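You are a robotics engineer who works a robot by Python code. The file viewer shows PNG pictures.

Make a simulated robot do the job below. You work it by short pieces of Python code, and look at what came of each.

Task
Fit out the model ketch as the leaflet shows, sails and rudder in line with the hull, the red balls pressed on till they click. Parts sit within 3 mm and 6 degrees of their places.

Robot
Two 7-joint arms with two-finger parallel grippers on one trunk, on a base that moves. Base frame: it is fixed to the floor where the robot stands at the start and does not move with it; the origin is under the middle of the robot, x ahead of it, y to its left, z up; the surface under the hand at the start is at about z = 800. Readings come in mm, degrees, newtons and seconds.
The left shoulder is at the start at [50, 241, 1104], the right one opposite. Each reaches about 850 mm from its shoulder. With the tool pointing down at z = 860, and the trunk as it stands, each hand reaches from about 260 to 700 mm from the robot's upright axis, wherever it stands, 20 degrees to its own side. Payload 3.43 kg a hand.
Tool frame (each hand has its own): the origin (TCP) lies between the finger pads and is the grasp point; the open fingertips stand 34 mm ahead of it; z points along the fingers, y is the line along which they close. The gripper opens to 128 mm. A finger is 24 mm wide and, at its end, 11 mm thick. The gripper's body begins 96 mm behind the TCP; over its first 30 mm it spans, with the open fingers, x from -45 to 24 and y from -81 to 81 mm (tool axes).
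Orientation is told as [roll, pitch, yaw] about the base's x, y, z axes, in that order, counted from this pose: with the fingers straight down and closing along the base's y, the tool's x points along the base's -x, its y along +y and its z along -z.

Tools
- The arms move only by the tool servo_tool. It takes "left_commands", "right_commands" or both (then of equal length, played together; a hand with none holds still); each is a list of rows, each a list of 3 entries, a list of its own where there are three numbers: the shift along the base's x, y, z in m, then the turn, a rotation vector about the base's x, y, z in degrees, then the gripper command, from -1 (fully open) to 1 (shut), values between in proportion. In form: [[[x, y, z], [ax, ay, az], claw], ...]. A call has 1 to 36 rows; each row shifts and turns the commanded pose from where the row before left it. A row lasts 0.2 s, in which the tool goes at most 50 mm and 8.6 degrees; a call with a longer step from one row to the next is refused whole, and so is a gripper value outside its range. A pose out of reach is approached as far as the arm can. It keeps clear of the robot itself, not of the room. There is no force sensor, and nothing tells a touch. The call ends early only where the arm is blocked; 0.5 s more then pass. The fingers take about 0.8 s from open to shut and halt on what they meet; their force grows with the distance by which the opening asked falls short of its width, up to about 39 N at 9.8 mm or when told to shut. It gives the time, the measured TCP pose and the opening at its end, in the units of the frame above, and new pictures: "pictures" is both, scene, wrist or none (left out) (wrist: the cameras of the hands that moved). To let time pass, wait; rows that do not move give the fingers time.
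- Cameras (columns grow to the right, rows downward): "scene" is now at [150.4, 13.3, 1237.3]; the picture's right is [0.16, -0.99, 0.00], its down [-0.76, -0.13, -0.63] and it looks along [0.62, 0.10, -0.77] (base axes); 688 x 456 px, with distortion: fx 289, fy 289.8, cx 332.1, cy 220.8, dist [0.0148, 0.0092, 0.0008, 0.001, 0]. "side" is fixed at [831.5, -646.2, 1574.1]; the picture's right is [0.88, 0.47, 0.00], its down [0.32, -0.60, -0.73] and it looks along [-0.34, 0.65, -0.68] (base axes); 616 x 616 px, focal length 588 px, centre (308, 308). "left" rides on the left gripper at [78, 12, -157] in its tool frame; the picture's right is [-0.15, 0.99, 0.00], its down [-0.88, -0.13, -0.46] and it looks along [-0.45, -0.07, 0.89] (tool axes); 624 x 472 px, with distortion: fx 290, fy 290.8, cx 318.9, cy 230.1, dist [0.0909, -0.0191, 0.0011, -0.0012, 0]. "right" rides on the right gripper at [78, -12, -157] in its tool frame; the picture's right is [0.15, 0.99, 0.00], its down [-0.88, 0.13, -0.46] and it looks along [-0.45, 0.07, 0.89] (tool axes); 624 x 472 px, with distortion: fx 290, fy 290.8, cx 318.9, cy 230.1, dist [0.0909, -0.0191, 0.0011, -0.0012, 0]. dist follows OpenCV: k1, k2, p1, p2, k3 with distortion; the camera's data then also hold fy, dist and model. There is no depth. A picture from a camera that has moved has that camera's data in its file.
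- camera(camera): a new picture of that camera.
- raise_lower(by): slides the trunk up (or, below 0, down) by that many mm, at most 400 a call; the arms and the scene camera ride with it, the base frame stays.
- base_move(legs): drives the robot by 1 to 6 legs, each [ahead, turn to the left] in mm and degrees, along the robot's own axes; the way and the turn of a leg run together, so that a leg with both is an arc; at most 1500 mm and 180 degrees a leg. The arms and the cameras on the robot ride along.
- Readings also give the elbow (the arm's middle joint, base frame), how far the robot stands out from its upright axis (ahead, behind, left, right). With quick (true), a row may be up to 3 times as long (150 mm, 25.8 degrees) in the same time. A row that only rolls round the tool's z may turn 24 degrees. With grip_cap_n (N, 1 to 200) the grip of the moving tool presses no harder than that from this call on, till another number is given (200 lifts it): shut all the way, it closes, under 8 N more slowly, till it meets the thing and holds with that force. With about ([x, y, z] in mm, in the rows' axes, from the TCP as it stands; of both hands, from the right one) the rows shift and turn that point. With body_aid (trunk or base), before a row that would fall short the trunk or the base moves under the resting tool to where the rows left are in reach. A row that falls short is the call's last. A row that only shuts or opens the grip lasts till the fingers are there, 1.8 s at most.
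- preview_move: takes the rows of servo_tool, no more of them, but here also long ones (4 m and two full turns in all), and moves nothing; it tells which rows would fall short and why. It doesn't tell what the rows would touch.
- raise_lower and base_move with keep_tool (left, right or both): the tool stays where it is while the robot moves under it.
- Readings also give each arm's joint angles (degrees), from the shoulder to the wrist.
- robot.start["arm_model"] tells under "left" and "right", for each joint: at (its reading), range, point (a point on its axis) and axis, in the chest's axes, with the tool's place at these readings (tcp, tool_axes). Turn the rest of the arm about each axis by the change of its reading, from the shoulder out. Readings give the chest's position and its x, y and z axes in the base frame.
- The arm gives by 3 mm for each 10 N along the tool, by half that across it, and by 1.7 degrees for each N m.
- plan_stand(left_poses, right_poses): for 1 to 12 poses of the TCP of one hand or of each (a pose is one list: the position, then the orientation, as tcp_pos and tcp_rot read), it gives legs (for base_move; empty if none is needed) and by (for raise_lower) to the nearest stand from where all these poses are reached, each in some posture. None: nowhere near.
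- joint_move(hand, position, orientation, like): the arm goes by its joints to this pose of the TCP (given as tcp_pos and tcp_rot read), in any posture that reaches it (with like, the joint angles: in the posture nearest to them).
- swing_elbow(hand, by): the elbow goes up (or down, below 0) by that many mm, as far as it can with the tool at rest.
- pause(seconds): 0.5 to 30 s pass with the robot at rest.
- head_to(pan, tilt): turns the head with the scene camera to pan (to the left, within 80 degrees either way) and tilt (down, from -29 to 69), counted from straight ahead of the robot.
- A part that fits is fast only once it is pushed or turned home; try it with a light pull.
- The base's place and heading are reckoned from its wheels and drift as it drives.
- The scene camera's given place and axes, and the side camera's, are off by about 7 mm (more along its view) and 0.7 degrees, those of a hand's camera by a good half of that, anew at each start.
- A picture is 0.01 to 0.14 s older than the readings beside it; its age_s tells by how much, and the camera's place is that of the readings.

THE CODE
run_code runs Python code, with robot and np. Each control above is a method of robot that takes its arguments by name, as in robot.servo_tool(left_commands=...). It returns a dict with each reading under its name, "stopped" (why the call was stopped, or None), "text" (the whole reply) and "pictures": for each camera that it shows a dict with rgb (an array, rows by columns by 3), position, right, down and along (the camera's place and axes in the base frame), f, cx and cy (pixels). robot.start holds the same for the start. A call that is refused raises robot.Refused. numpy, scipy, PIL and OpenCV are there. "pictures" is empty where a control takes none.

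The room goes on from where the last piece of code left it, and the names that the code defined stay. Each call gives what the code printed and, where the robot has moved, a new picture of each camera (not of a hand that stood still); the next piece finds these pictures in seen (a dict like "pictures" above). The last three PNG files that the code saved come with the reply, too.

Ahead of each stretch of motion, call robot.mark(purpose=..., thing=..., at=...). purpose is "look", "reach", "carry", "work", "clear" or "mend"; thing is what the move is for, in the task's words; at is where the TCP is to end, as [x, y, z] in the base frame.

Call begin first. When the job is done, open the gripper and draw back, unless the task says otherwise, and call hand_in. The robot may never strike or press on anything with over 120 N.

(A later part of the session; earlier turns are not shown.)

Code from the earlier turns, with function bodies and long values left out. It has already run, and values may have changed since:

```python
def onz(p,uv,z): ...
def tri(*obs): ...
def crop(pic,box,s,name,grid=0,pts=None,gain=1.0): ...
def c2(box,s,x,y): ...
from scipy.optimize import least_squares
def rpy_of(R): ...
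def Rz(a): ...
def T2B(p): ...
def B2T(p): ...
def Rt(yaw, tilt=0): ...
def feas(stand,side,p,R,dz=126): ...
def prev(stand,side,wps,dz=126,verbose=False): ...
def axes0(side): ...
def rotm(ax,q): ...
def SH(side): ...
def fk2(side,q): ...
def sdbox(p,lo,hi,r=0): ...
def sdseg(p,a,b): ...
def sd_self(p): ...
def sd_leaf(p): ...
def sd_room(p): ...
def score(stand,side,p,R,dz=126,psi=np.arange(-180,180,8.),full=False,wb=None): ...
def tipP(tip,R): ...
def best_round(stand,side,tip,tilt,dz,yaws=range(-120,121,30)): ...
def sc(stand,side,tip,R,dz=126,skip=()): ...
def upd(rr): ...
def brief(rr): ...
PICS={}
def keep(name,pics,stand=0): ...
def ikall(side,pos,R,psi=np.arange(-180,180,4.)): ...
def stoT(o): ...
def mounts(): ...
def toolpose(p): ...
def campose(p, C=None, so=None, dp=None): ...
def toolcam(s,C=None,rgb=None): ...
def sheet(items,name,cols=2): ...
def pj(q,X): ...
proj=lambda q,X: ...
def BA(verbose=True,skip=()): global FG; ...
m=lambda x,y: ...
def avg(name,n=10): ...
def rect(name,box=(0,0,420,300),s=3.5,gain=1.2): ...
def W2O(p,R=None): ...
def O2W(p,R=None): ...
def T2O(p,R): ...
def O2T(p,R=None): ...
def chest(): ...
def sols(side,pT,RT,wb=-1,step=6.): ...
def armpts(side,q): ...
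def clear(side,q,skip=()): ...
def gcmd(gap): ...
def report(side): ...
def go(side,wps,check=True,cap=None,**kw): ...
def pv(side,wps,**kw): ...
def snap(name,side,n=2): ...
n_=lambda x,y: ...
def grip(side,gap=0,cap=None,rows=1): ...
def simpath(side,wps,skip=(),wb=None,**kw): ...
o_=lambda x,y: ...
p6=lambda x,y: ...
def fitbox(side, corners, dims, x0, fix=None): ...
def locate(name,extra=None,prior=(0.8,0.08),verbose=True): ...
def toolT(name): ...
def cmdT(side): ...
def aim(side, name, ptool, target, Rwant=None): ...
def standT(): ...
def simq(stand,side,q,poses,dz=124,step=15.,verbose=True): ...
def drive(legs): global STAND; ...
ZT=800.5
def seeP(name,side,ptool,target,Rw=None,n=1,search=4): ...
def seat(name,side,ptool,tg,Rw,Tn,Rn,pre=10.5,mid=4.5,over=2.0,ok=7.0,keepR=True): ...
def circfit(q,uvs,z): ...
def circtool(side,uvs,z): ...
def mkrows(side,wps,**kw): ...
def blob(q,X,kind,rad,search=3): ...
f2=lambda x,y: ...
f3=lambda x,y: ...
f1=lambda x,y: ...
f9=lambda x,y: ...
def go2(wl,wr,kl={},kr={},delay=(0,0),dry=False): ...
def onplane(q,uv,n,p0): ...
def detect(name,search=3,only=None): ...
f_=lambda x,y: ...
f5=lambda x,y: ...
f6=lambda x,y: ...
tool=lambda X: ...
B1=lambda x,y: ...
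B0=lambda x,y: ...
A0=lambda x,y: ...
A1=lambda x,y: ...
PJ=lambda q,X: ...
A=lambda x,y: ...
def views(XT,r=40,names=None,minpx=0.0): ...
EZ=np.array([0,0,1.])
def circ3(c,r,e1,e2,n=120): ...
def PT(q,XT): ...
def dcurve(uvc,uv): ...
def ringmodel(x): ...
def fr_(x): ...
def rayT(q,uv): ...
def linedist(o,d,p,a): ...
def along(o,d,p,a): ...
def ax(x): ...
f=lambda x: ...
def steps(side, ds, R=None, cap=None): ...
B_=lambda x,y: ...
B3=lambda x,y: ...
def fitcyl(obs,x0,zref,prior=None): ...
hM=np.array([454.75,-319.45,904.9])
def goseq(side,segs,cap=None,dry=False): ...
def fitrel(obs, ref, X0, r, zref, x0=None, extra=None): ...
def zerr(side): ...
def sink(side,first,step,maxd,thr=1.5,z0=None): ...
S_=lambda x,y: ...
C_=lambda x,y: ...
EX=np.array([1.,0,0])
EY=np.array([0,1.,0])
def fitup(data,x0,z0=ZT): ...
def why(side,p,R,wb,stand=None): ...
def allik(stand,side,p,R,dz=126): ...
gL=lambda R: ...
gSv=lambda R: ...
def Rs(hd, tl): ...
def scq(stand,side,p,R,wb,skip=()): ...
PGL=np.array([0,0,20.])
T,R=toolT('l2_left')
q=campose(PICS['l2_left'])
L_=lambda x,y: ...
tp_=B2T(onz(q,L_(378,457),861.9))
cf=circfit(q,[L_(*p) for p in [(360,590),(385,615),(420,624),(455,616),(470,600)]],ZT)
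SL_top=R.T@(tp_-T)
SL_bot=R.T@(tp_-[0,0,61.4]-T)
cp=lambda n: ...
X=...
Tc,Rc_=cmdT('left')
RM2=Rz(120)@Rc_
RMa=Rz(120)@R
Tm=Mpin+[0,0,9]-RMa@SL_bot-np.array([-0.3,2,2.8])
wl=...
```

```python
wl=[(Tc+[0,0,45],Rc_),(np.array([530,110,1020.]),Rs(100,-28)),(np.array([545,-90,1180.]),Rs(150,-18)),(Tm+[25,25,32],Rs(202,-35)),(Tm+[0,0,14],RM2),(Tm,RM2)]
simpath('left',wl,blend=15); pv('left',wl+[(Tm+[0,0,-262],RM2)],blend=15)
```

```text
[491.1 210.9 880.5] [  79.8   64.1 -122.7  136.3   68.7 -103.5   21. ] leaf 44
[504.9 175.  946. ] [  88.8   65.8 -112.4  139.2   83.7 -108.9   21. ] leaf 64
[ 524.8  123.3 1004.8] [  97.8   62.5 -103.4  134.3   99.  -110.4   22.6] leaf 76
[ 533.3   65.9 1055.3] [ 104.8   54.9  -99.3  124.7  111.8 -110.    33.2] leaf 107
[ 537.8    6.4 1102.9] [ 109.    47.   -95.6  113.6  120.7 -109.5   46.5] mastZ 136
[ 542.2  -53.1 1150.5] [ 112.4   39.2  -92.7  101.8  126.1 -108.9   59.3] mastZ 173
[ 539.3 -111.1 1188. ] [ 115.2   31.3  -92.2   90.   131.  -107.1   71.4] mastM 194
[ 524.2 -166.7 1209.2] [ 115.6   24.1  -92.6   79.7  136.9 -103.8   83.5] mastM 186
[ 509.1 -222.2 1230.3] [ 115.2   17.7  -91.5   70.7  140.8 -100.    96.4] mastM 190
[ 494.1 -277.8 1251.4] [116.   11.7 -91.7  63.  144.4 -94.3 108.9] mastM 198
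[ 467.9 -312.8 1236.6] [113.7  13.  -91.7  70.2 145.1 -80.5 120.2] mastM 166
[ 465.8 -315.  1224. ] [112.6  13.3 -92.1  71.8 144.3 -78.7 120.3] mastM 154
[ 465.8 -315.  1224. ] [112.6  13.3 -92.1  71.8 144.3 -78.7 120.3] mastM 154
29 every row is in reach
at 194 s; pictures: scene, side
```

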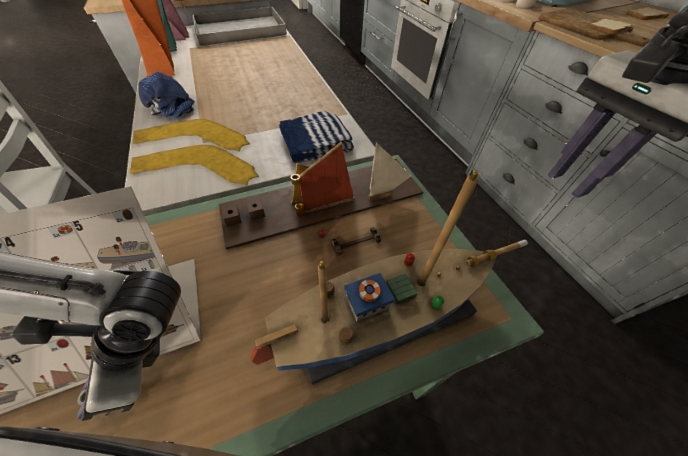

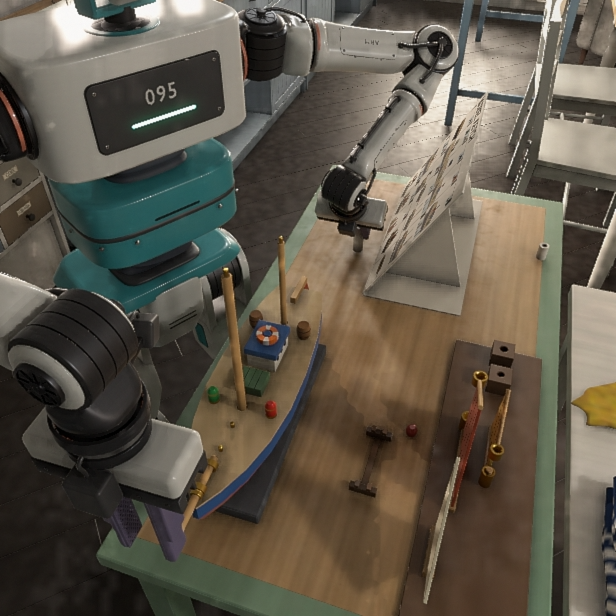

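```python
robot.mark(purpose='carry',thing='long sleeve',at=W2O(T2B(Tm+[0,2,-256])).tolist())
go('left',wl,blend=15,v=38)
snap('l3','left',4); snap('l3','side',8); snap('l3','scene',8)
T,R=toolT('l3_left'); bot=T+R@SL_bot; top=T+R@SL_top; print(bot,top)
crop(PICS['l3_left'],(270,160,390,300),7,'a.png',gain=1.2,pts=PT(cp('l3_left'),[Mpin,hM,bot,top]))
crop(PICS['l3_side'],(190,215,260,300),11,'b.png',gain=1.2,pts=PT(cp('l3_side'),[Mpin,bot,top]))
crop(PICS['l3_scene'],(440,100,530,200),9,'c.png',gain=1.2,pts=PT(cp('l3_scene'),[Mpin,bot,top]))
```

```text
left t 199.4 T [ 467.1 -313.1 1228.3] err [1.4 1.9 4.3] [0.28, -0.65, -0.13] gap 19.6 q [111.7, 13.2, -89.9, 71.4, 142.2, -80.3, 121.5] elb [ 584.2   52.9 1344. ] chest z 1231.3
[ 457.  -318.4 1165.2] [ 457.1 -318.7 1226.6]
at 199 s; pictures: scene, left, side, a.png, b.png, c.png
```

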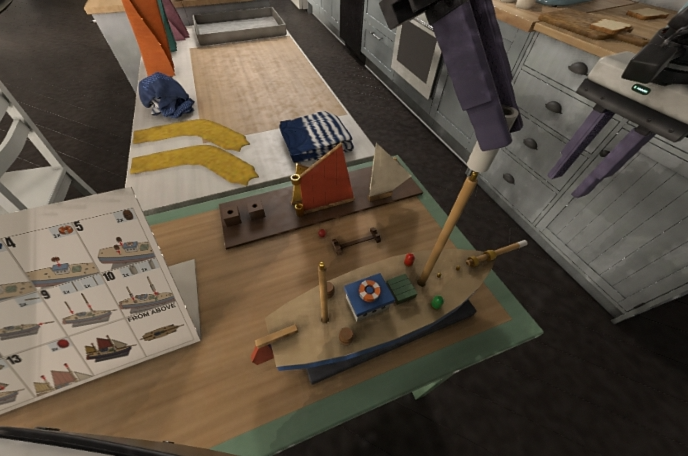

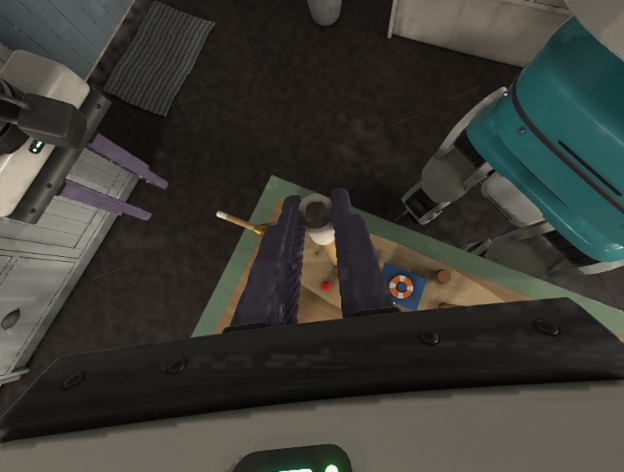

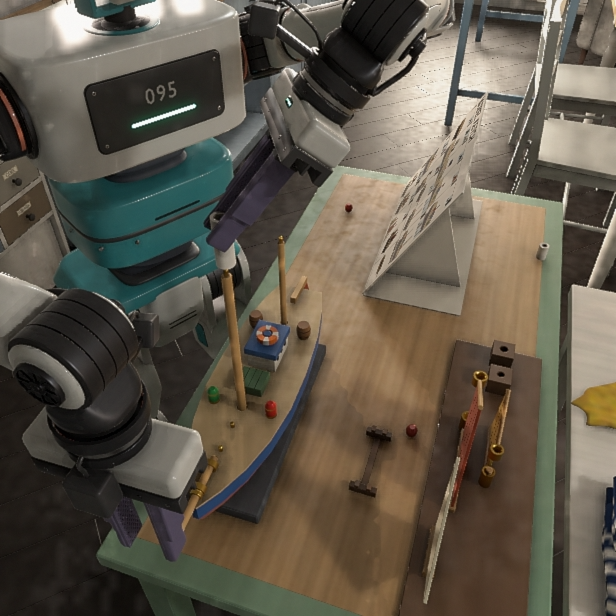

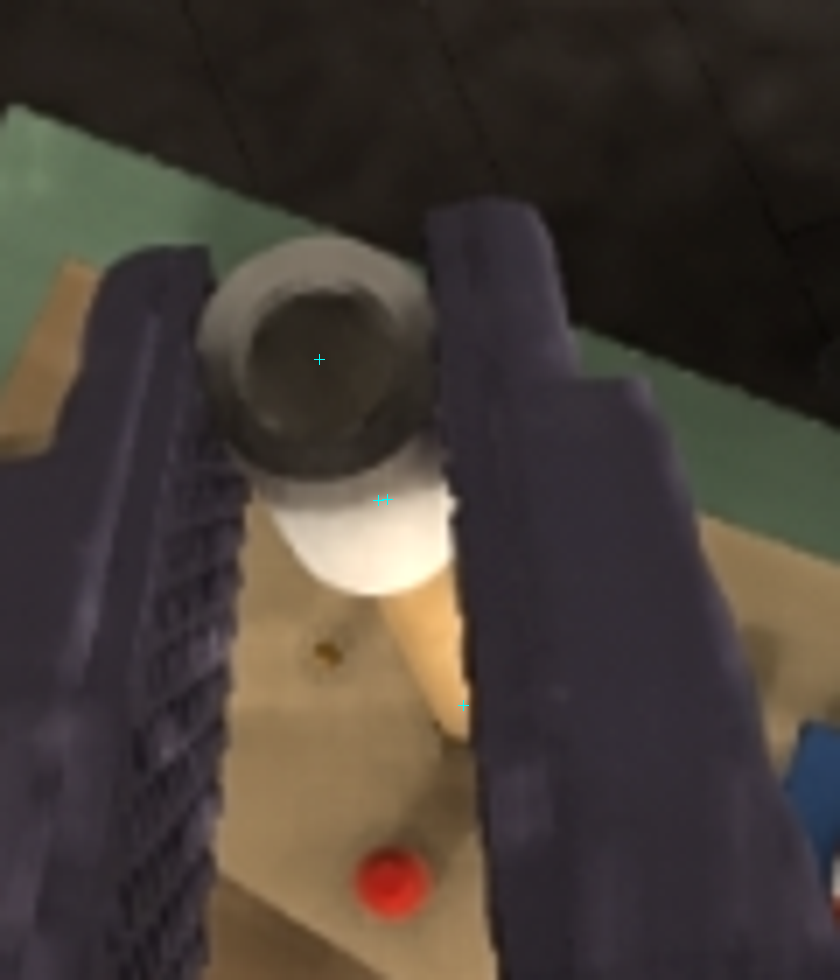

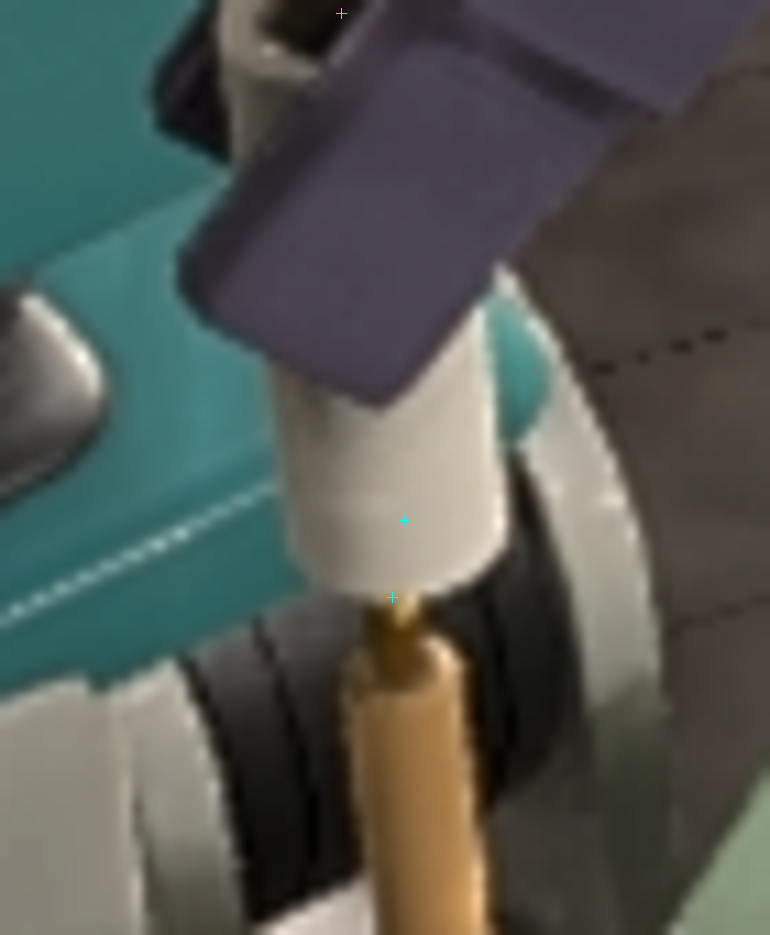

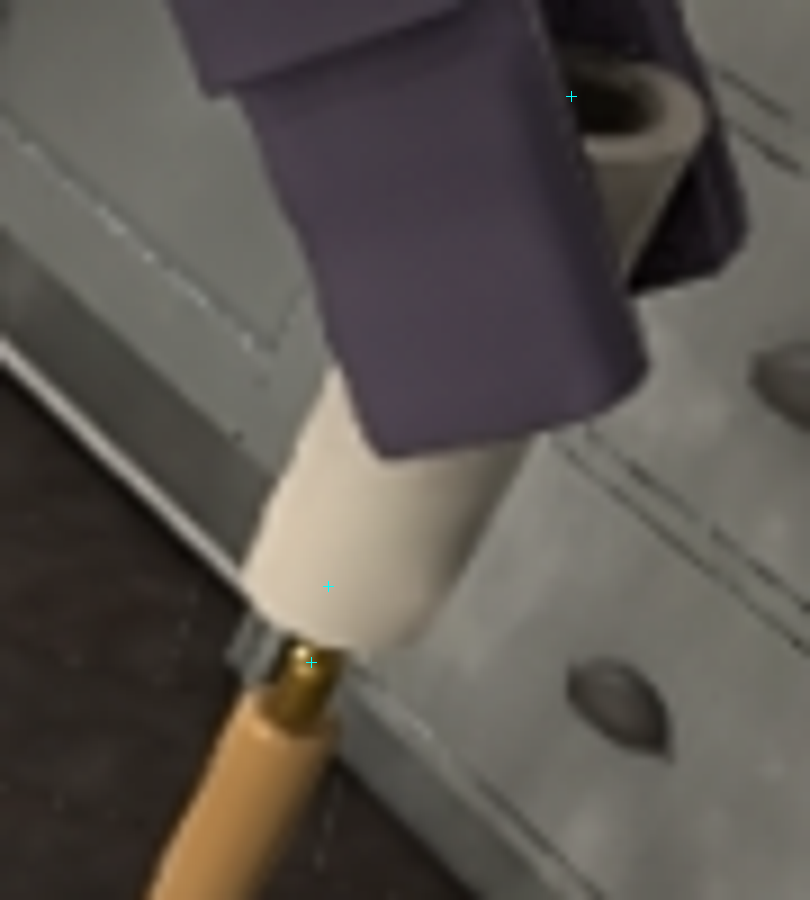

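```python
S_=lambda x,y:c2((190,215),11,x,y); C_=lambda x,y:c2((440,100),9,x,y)
obs={'l3_side':(S_(404,672),[S_(*p) for p in [(221,40),(231,140),(270,380),(287,520),(490,340),(506,500)]]),
'l3_scene':(C_(291,714),[C_(*p) for p in [(330,378),(290,470),(248,565),(700,145),(640,262),(525,450),(470,545),(425,615)]])}
Mw=np.array([454.95,-319.3,1146.5])
(pS,aS),SHF=fitrel(obs,Mw,bot,11.0,1165.,extra=None)
print(pS-Mw)
```

```text
axis [456.9786, -319.9356, 0.0145, -0.0389] tilt deg [ 0.8 -2.2] [-0.2, 0.2, -0.1, 0.2, -0.0, -0.2, 0.0, -0.3, -0.5, -0.1, 0.3, -0.5, -0.7, -1.2]
[ 2.  -0.6 18.5]
at 199 s; pictures: none, as the robot has not moved
```

```python
steps('left',[np.array([-1.7,0,-3.]),np.array([0,0,-5.]),np.array([0,0,-4.]),np.array([0,0,-3.])])
snap('l4','left',4); snap('l4','side',8); snap('l4','scene',8)
T,R=toolT('l4_left'); bot=T+R@SL_bot; top=T+R@SL_top; print(bot,top)
sheet([crop(PICS['l4_side'],(195,225,260,310),10,None,gain=1.3,pts=PT(cp('l4_side'),[bot,top])),crop(PICS['l4_scene'],(440,110,520,205),9,None,gain=1.4,pts=PT(cp('l4_scene'),[bot,top]))],'a.png')
```

```text
left t 201.1 T [ 462.6 -313.3 1211.2] err [-1.4  1.6  2.2] [0.41, -0.57, -0.26] gap 19.6 q [110.3, 13.9, -90.4, 74.0, 141.0, -78.2, 121.7] elb [ 586.6   57.9 1336.7] chest z 1231.3
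[ 452.2 -318.8 1148.2] [ 452.4 -319.3 1209.6]
at 201 s; pictures: scene, left, side, a.png
```

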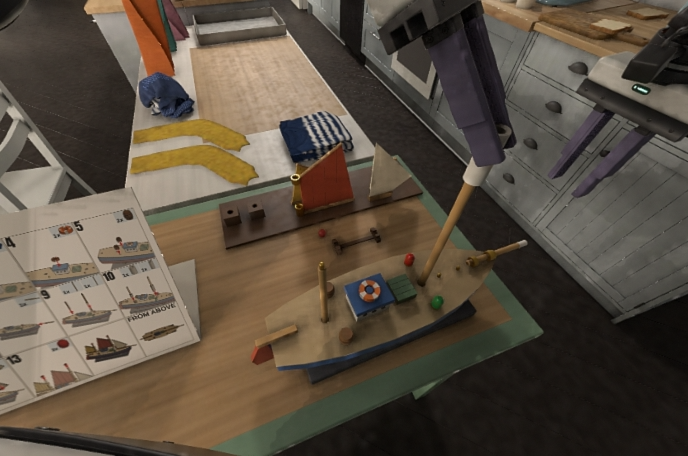

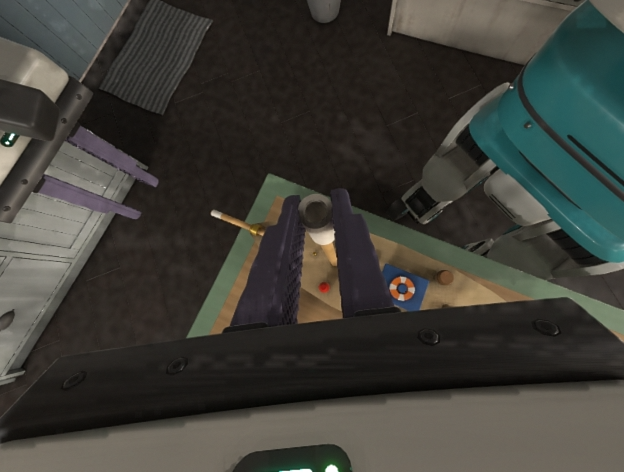

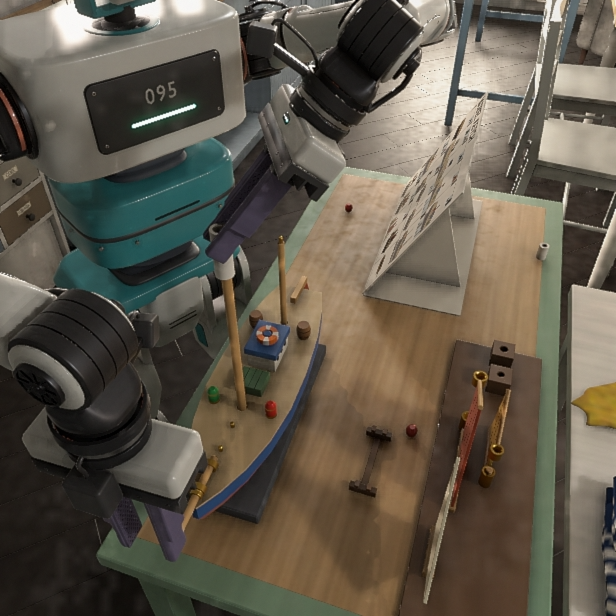

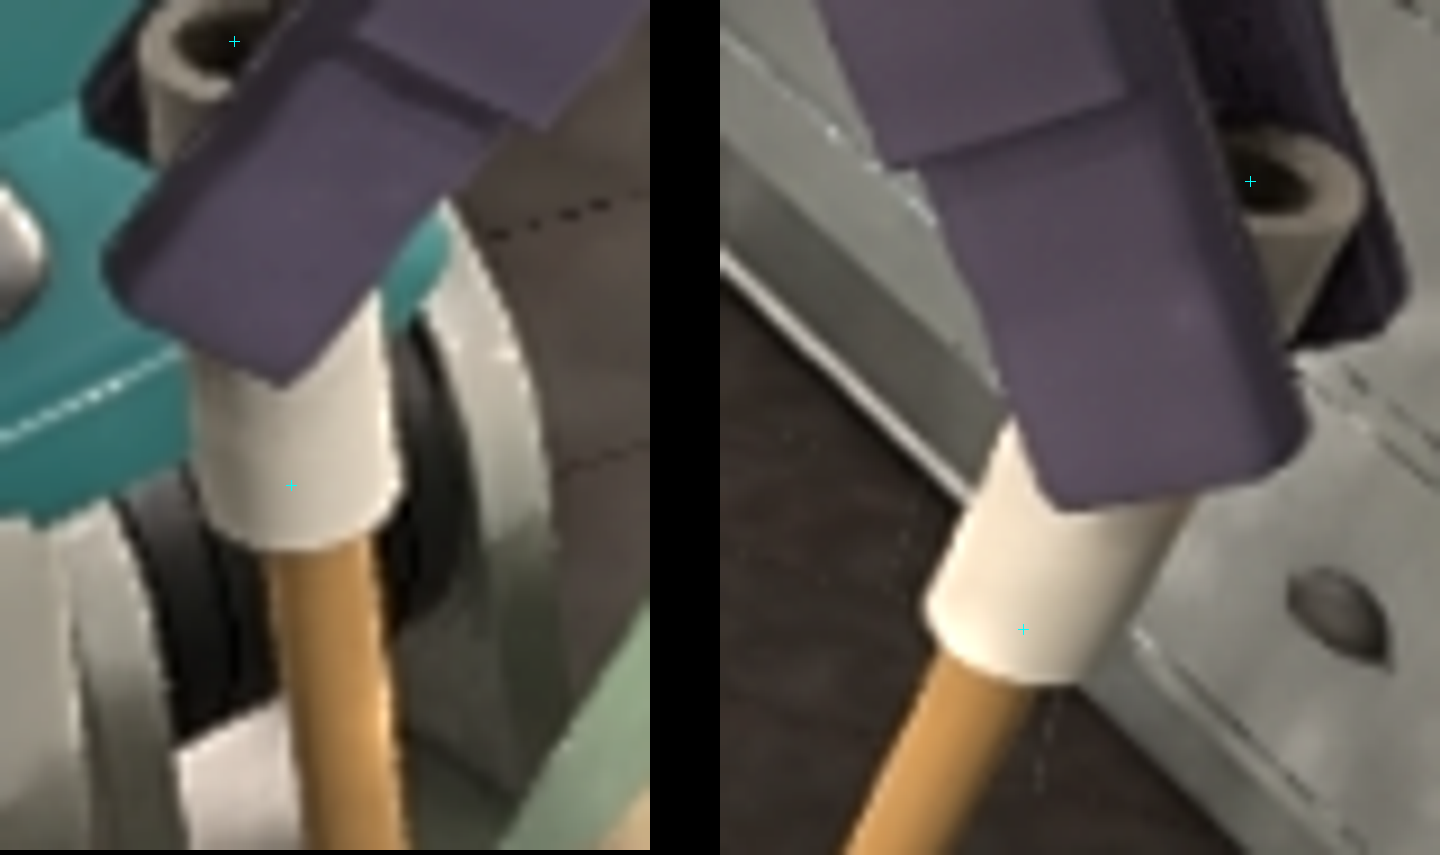

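```python
S_=lambda x,y:c2((195,225),10,x,y); C_=lambda x,y:c2((440,110),9,x-720,y)
S0=lambda x,y:c2((190,215),11,x,y); C0=lambda x,y:c2((440,100),9,x,y)
def relaxis(pairs,ref,X0,r1,r2,z):
    # per picture: edges of the sleeve (r1) and of the mast (r2); both taken as upright; gives the sleeve's offset from the mast
    out=[]
    for es_i,r in ((0,r1),(1,r2)):
        RY_=[(rayT(cp(n),np.array(e)),n) for n in pairs for e in pairs[n][es_i]]
        def f(x):
            p=np.array([x[0],x[1],z]); return np.array([linedist(o,d,p,EZ)-r for (o,d),n in RY_])
        s=least_squares(f,X0[:2]); out.append(s.x); print(np.round(s.x,2),np.round(s.fun,1).tolist())
    return out[0]-out[1]
d=relaxis({'l4_side':([S_(*p) for p in [(188,360),(200,480),(381,310),(401,470)]],[S_(*p) for p in [(268,570),(281,680),(372,560),(387,680)]]),
 'l4_scene':([C_(*p) for p in [(1005,430),(935,580),(1190,515),(1110,650)]],[C_(*p) for p in [(930,675),(880,780),(1030,700),(985,780)]])},Mw,bot,11,6,1146); print(d)
steps('left',[np.array([-d[0]*0.75,-d[1]*0.75,0.])])
snap('l5','left',2); snap('l5','side',8); snap('l5','scene',8)
T,R=toolT('l5_left'); bot=T+R@SL_bot; top=T+R@SL_top; print(bot,top)
sheet([crop(PICS['l5_side'],(195,225,260,310),10,None,gain=1.3),crop(PICS['l5_scene'],(440,110,520,205),9,None,gain=1.4)],'a.png')
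```

```text
[ 455.2 -321.8] [-0.2, 0.3, -0.2, 0.1, -0.2, -0.0, 0.2, -0.5]
[ 455.5 -320.6] [-0.1, 0.1, -0.1, 0.0, -0.2, -0.1, 0.0, -0.4]
[-0.3 -1.1]
left t 201.5 T [ 463.4 -311.4 1211.3] err [-0.9  2.7  2.3] [0.41, -0.57, -0.26] gap 19.6 q [110.3, 14.1, -90.4, 74.2, 141.0, -78.2, 121.7] elb [ 588.2   56.4 1337.7] chest z 1231.3
[ 453.2 -317.5 1148. ] [ 453.3 -317.8 1209.4]
at 202 s; pictures: scene, side, a.png
```

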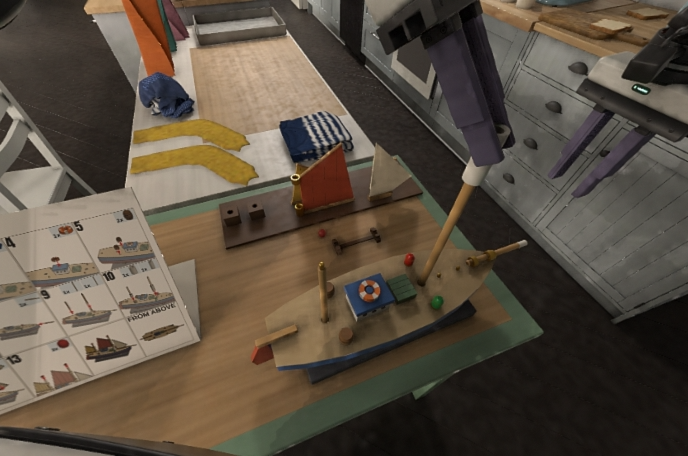

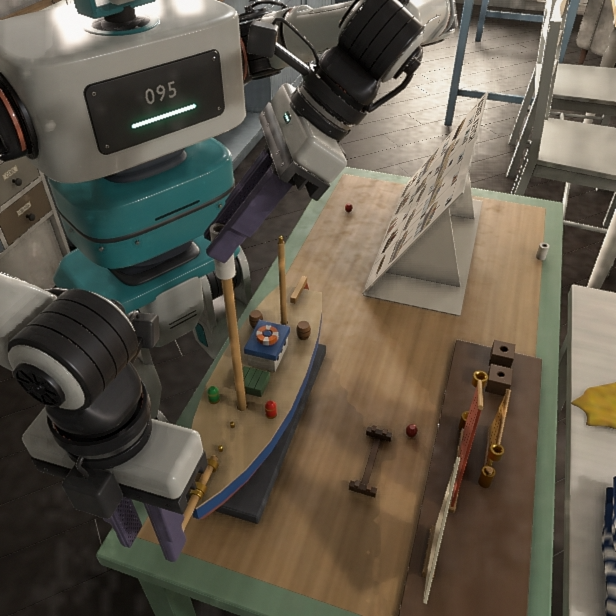

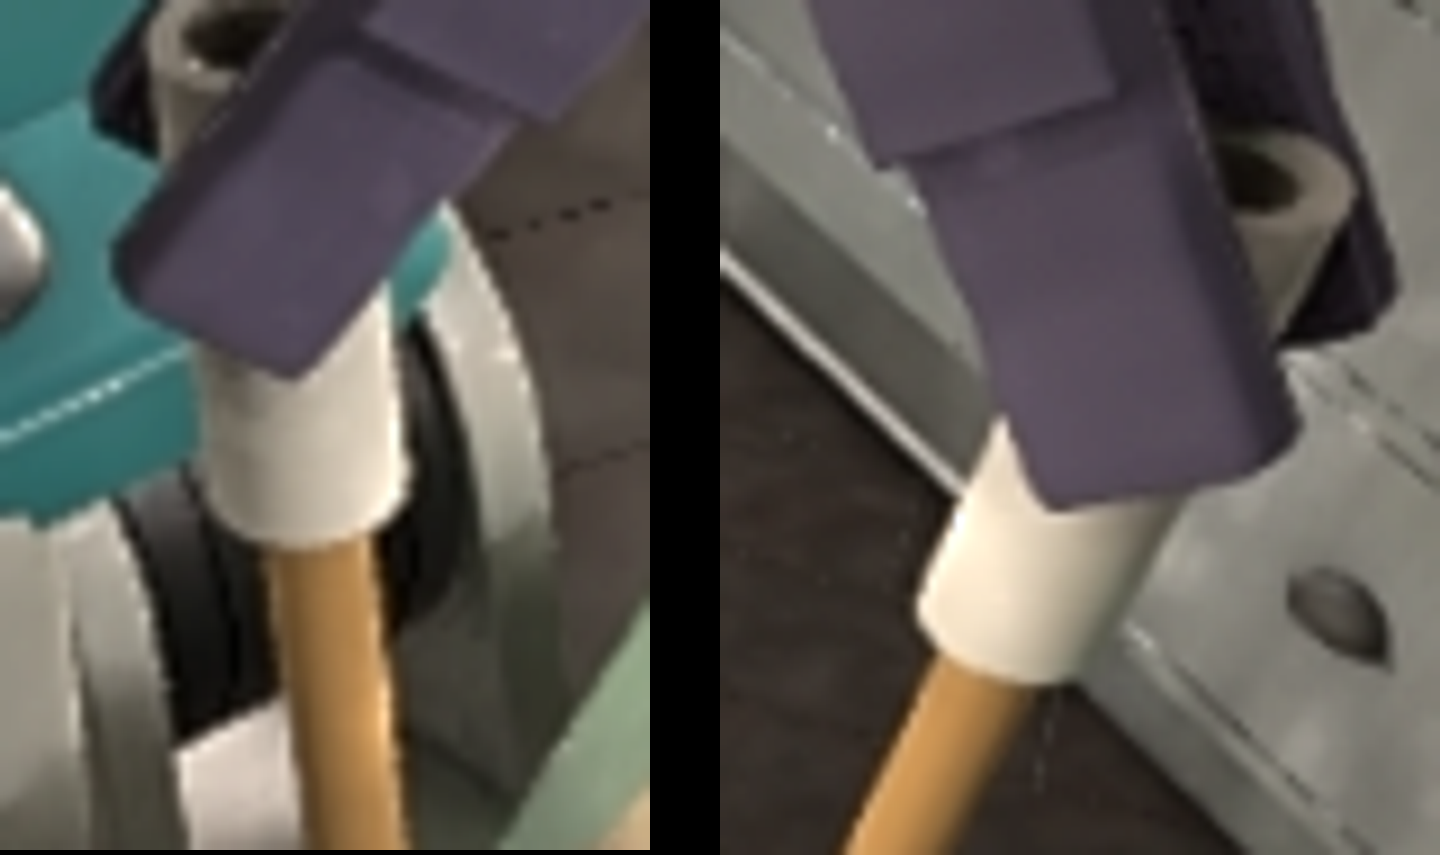

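```python
snap('l5','left',8)
q=cp('l5_left'); T,R=toolT('l5_left'); bot=T+R@SL_bot
def sil(q,p,r,zs):
    o=B2T(q['position']); d=(np.array([p[0],p[1],0])-[o[0],o[1],0]); D=np.linalg.norm(d); d/=D; n=np.array([-d[1],d[0],0]); s_=r/D; c_=np.sqrt(1-s_*s_)
    return [np.array([p[0],p[1],z])+r*(sg*n*c_-d*s_) for z in zs for sg in (1,-1)]
crop(PICS['l5_left'],(295,215,355,275),16,'a.png',gain=1.3,pts=PT(q,sil(q,bot,6,[1100,1050,1000,950,905])+list(circ3(bot,11,EX,EY,12))))
print(B2T(q['position']),bot)
```

```text
[ 489.8 -282.3 1379.4] [ 453.2 -317.5 1148. ]
at 202 s; pictures: a.png
```

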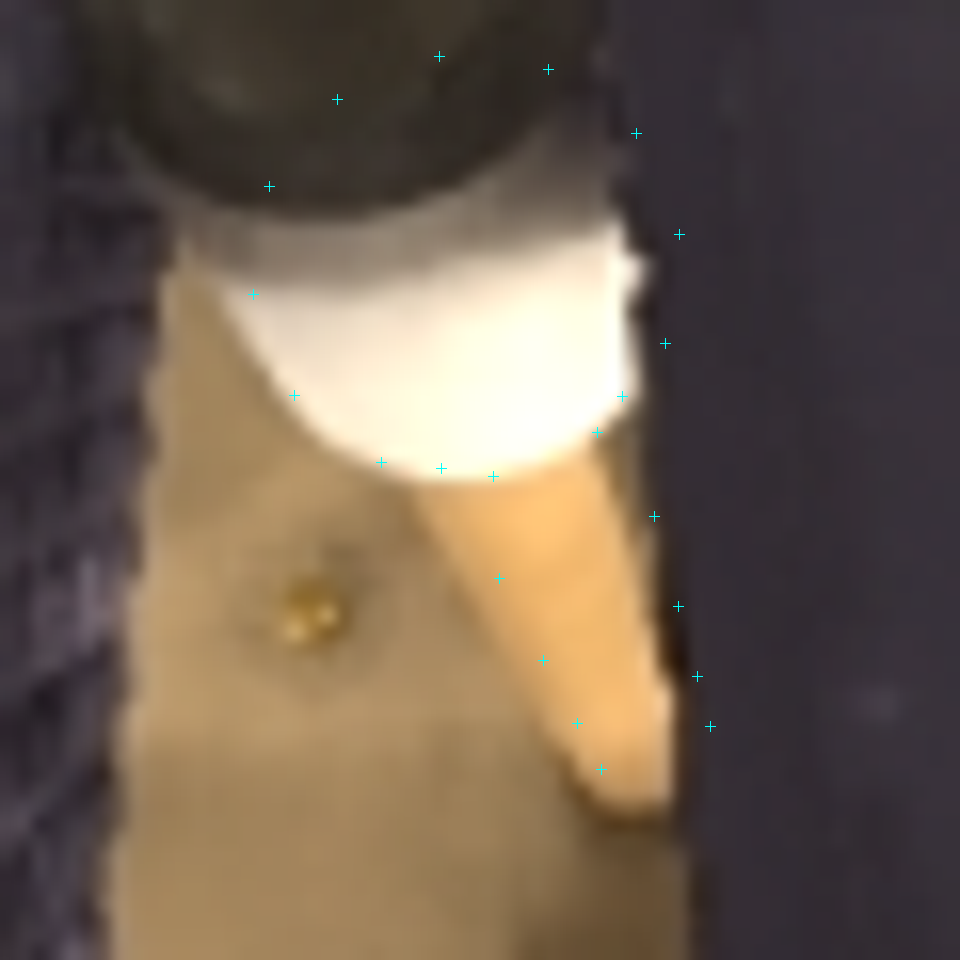

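```python
steps('left',[np.array([0.6,-0.5,-0.5]),np.array([0,0,-2.]),np.array([0,0,-2.5]),np.array([0,0,-3.]),np.array([0,0,-3.])])
snap('l6','left',4); snap('l6','side',4)
T,R=toolT('l6_left'); bot=T+R@SL_bot; top=T+R@SL_top; print(bot,top); q=cp('l6_left')
sheet([crop(PICS['l6_left'],(290,185,355,275),9,None,gain=1.3,pts=PT(q,sil(q,bot,6,[1100,1050,1000,950,905])+list(circ3(bot,11,EX,EY,12)))),crop(PICS['l6_side'],(195,225,260,310),10,None,gain=1.3)],'a.png')
```

```text
left t 203.0 T [ 463.5 -313.1 1200.1] err [-1.4  1.6  2.1] [0.48, -0.53, -0.32] gap 19.6 q [109.3, 14.4, -90.7, 75.2, 140.3, -77.1, 121.5] elb [ 588.3   55.5 1334.2] chest z 1231.3
[ 452.9 -318.7 1137.3] [ 453.1 -319.1 1198.7]
at 203 s; pictures: scene, left, side, a.png
```

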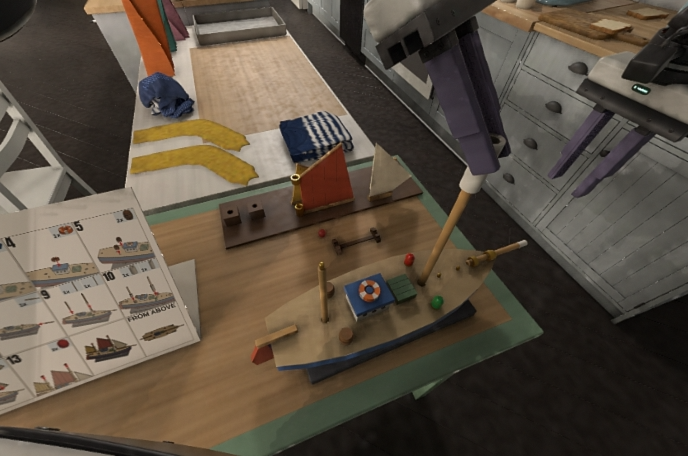

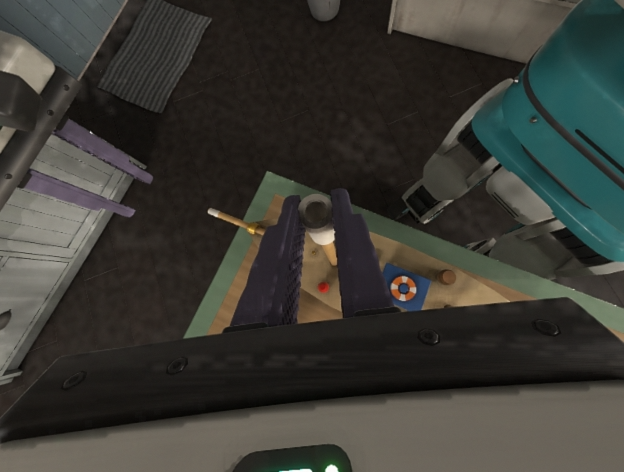

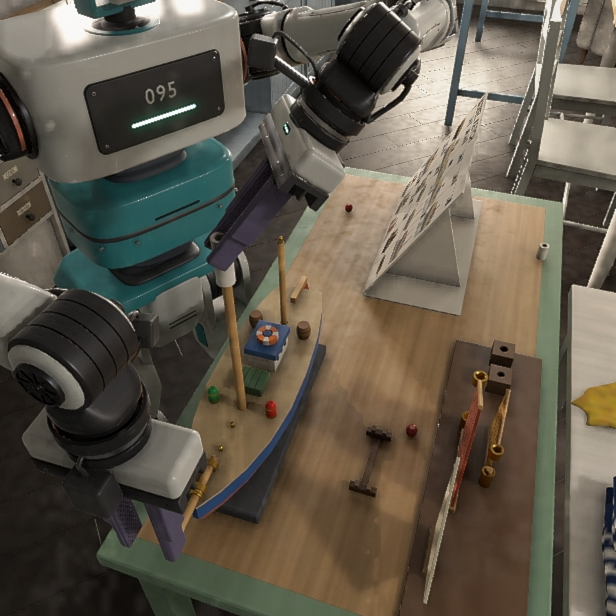

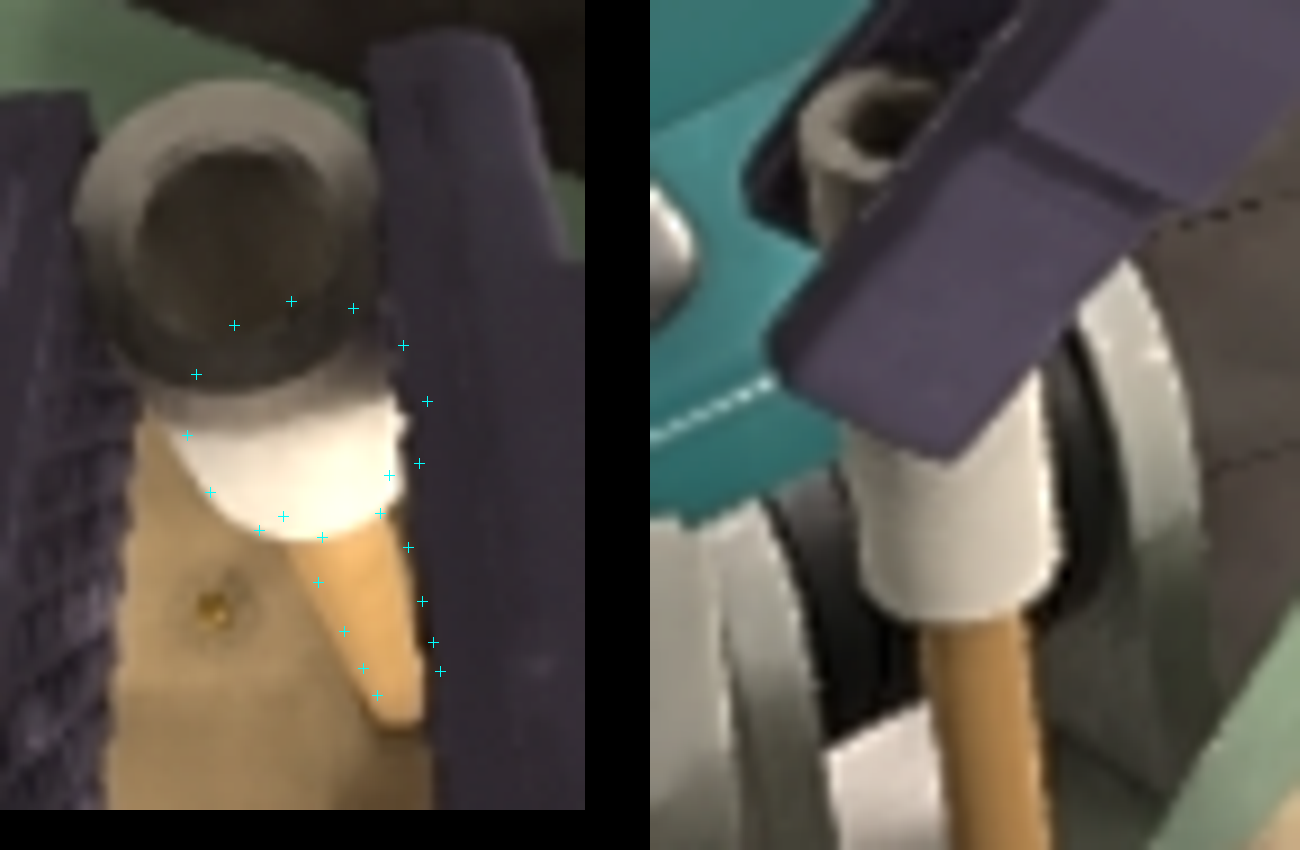

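```python
prof=np.array([6,12,16,18,18,18,18,18,18,16,12,6.]); 
steps('left',[np.array([1.3,-0.6,0])*(k/prof.sum())+[0,0,-k] for k in prof])
snap('l7','left',4); snap('l7','side',6); snap('l7','scene',6)
T,R=toolT('l7_left'); bot=T+R@SL_bot; top=T+R@SL_top; print(bot,top); q=cp('l7_left')
crop(PICS['l7_left'],(240,60,420,320),4,'a.png',gain=1.3,pts=PT(q,[hM,Mpin]+list(circ3(bot,11,EX,EY,12))))
crop(PICS['l7_side'],(190,250,300,430),5,'b.png',gain=1.3)
```

```text
left t 205.8 T [ 464.2 -311.4 1023.7] err [-2.   3.9  1.7] [0.23, -0.56, -0.23] gap 19.6 q [93.5, 16.6, -99.7, 82.6, 130.2, -61.2, 114.3] elb [ 606.3   60.5 1246. ] chest z 1233.4
[ 455.1 -317.2  961. ] [ 455.2 -317.4 1022.4]
at 206 s; pictures: scene, left, side, a.png, b.png
```

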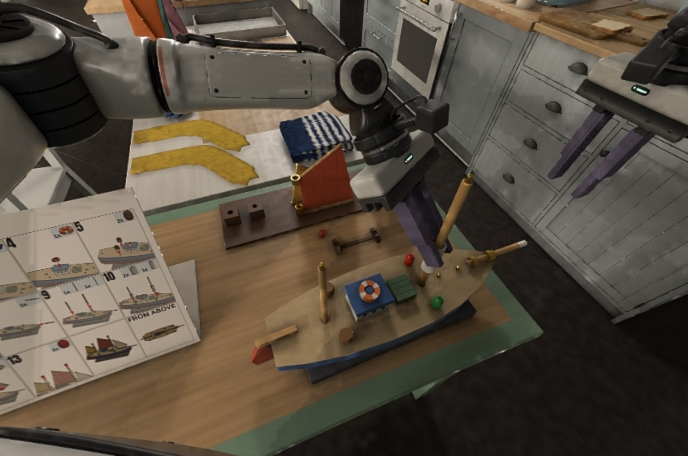

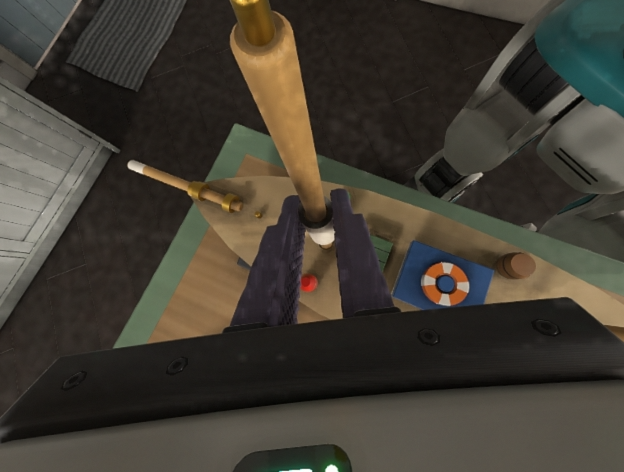

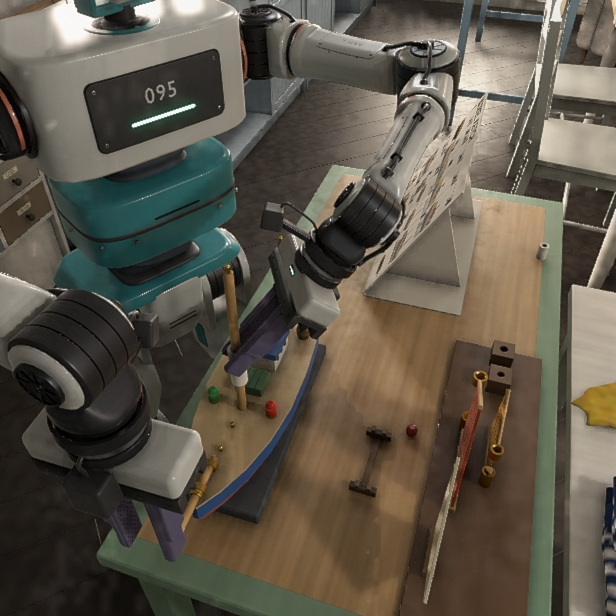

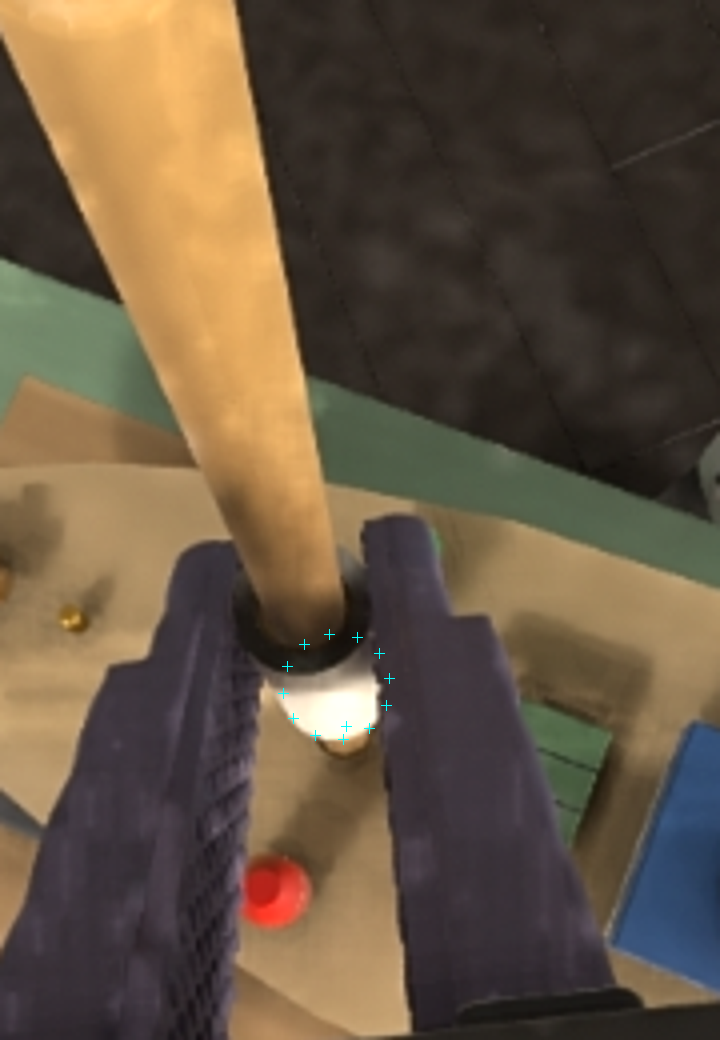

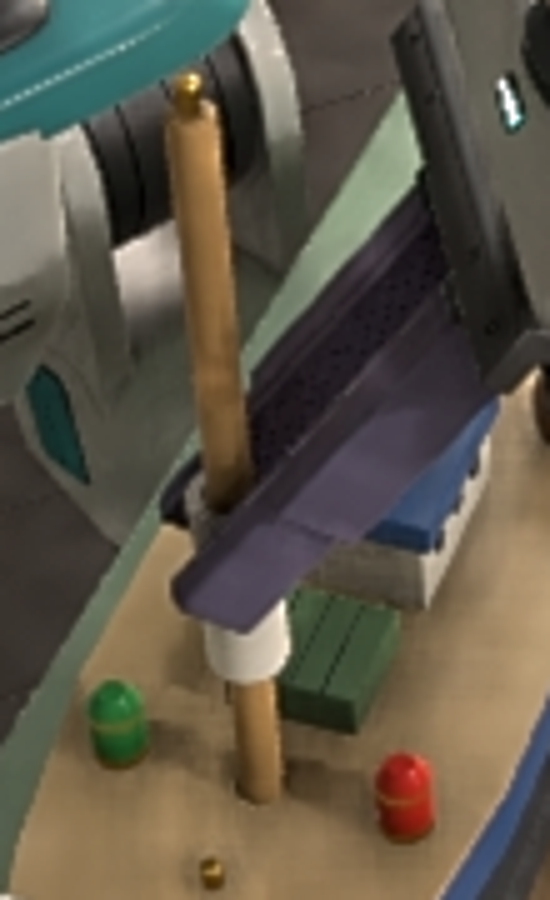

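```python
steps('left',[np.array([0,-0.9,-4.]),np.array([0,-0.6,-8.]),np.array([0,0,-10.]),np.array([0,0,-10.]),np.array([0,0,-9.]),np.array([0,0,-7.]),np.array([0,0,-5.]),np.array([0,0,-3.]),np.array([0,0,-1.5])])
snap('l8','left',4); snap('l8','side',6); snap('l8','scene',6)
T,R=toolT('l8_left'); bot=T+R@SL_bot; top=T+R@SL_top; print(bot,top); q=cp('l8_left')
crop(PICS['l8_side'],(190,250,300,430),5,'b.png',gain=1.3,pts=PT(cp('l8_side'),[Mpin]+list(circ3(hM,11,EX,EY,8))))
crop(PICS['l8_scene'],(395,235,465,305),10,'a.png',gain=1.3,pts=PT(cp('l8_scene'),list(circ3(hM,11,EX,EY,8))))
```

```text
left t 207.8 T [ 464.5 -314.5  968.2] err [-1.7  2.3  3.7] [0.25, -0.43, -0.19] gap 19.6 q [88.1, 15.1, -102.5, 79.9, 128.1, -57.6, 110.5] elb [ 603.    54.4 1218.9] chest z 1233.4
[ 454.2 -319.7  905.6] [ 454.5 -320.   967. ]
at 208 s; pictures: scene, left, side, b.png, a.png
```

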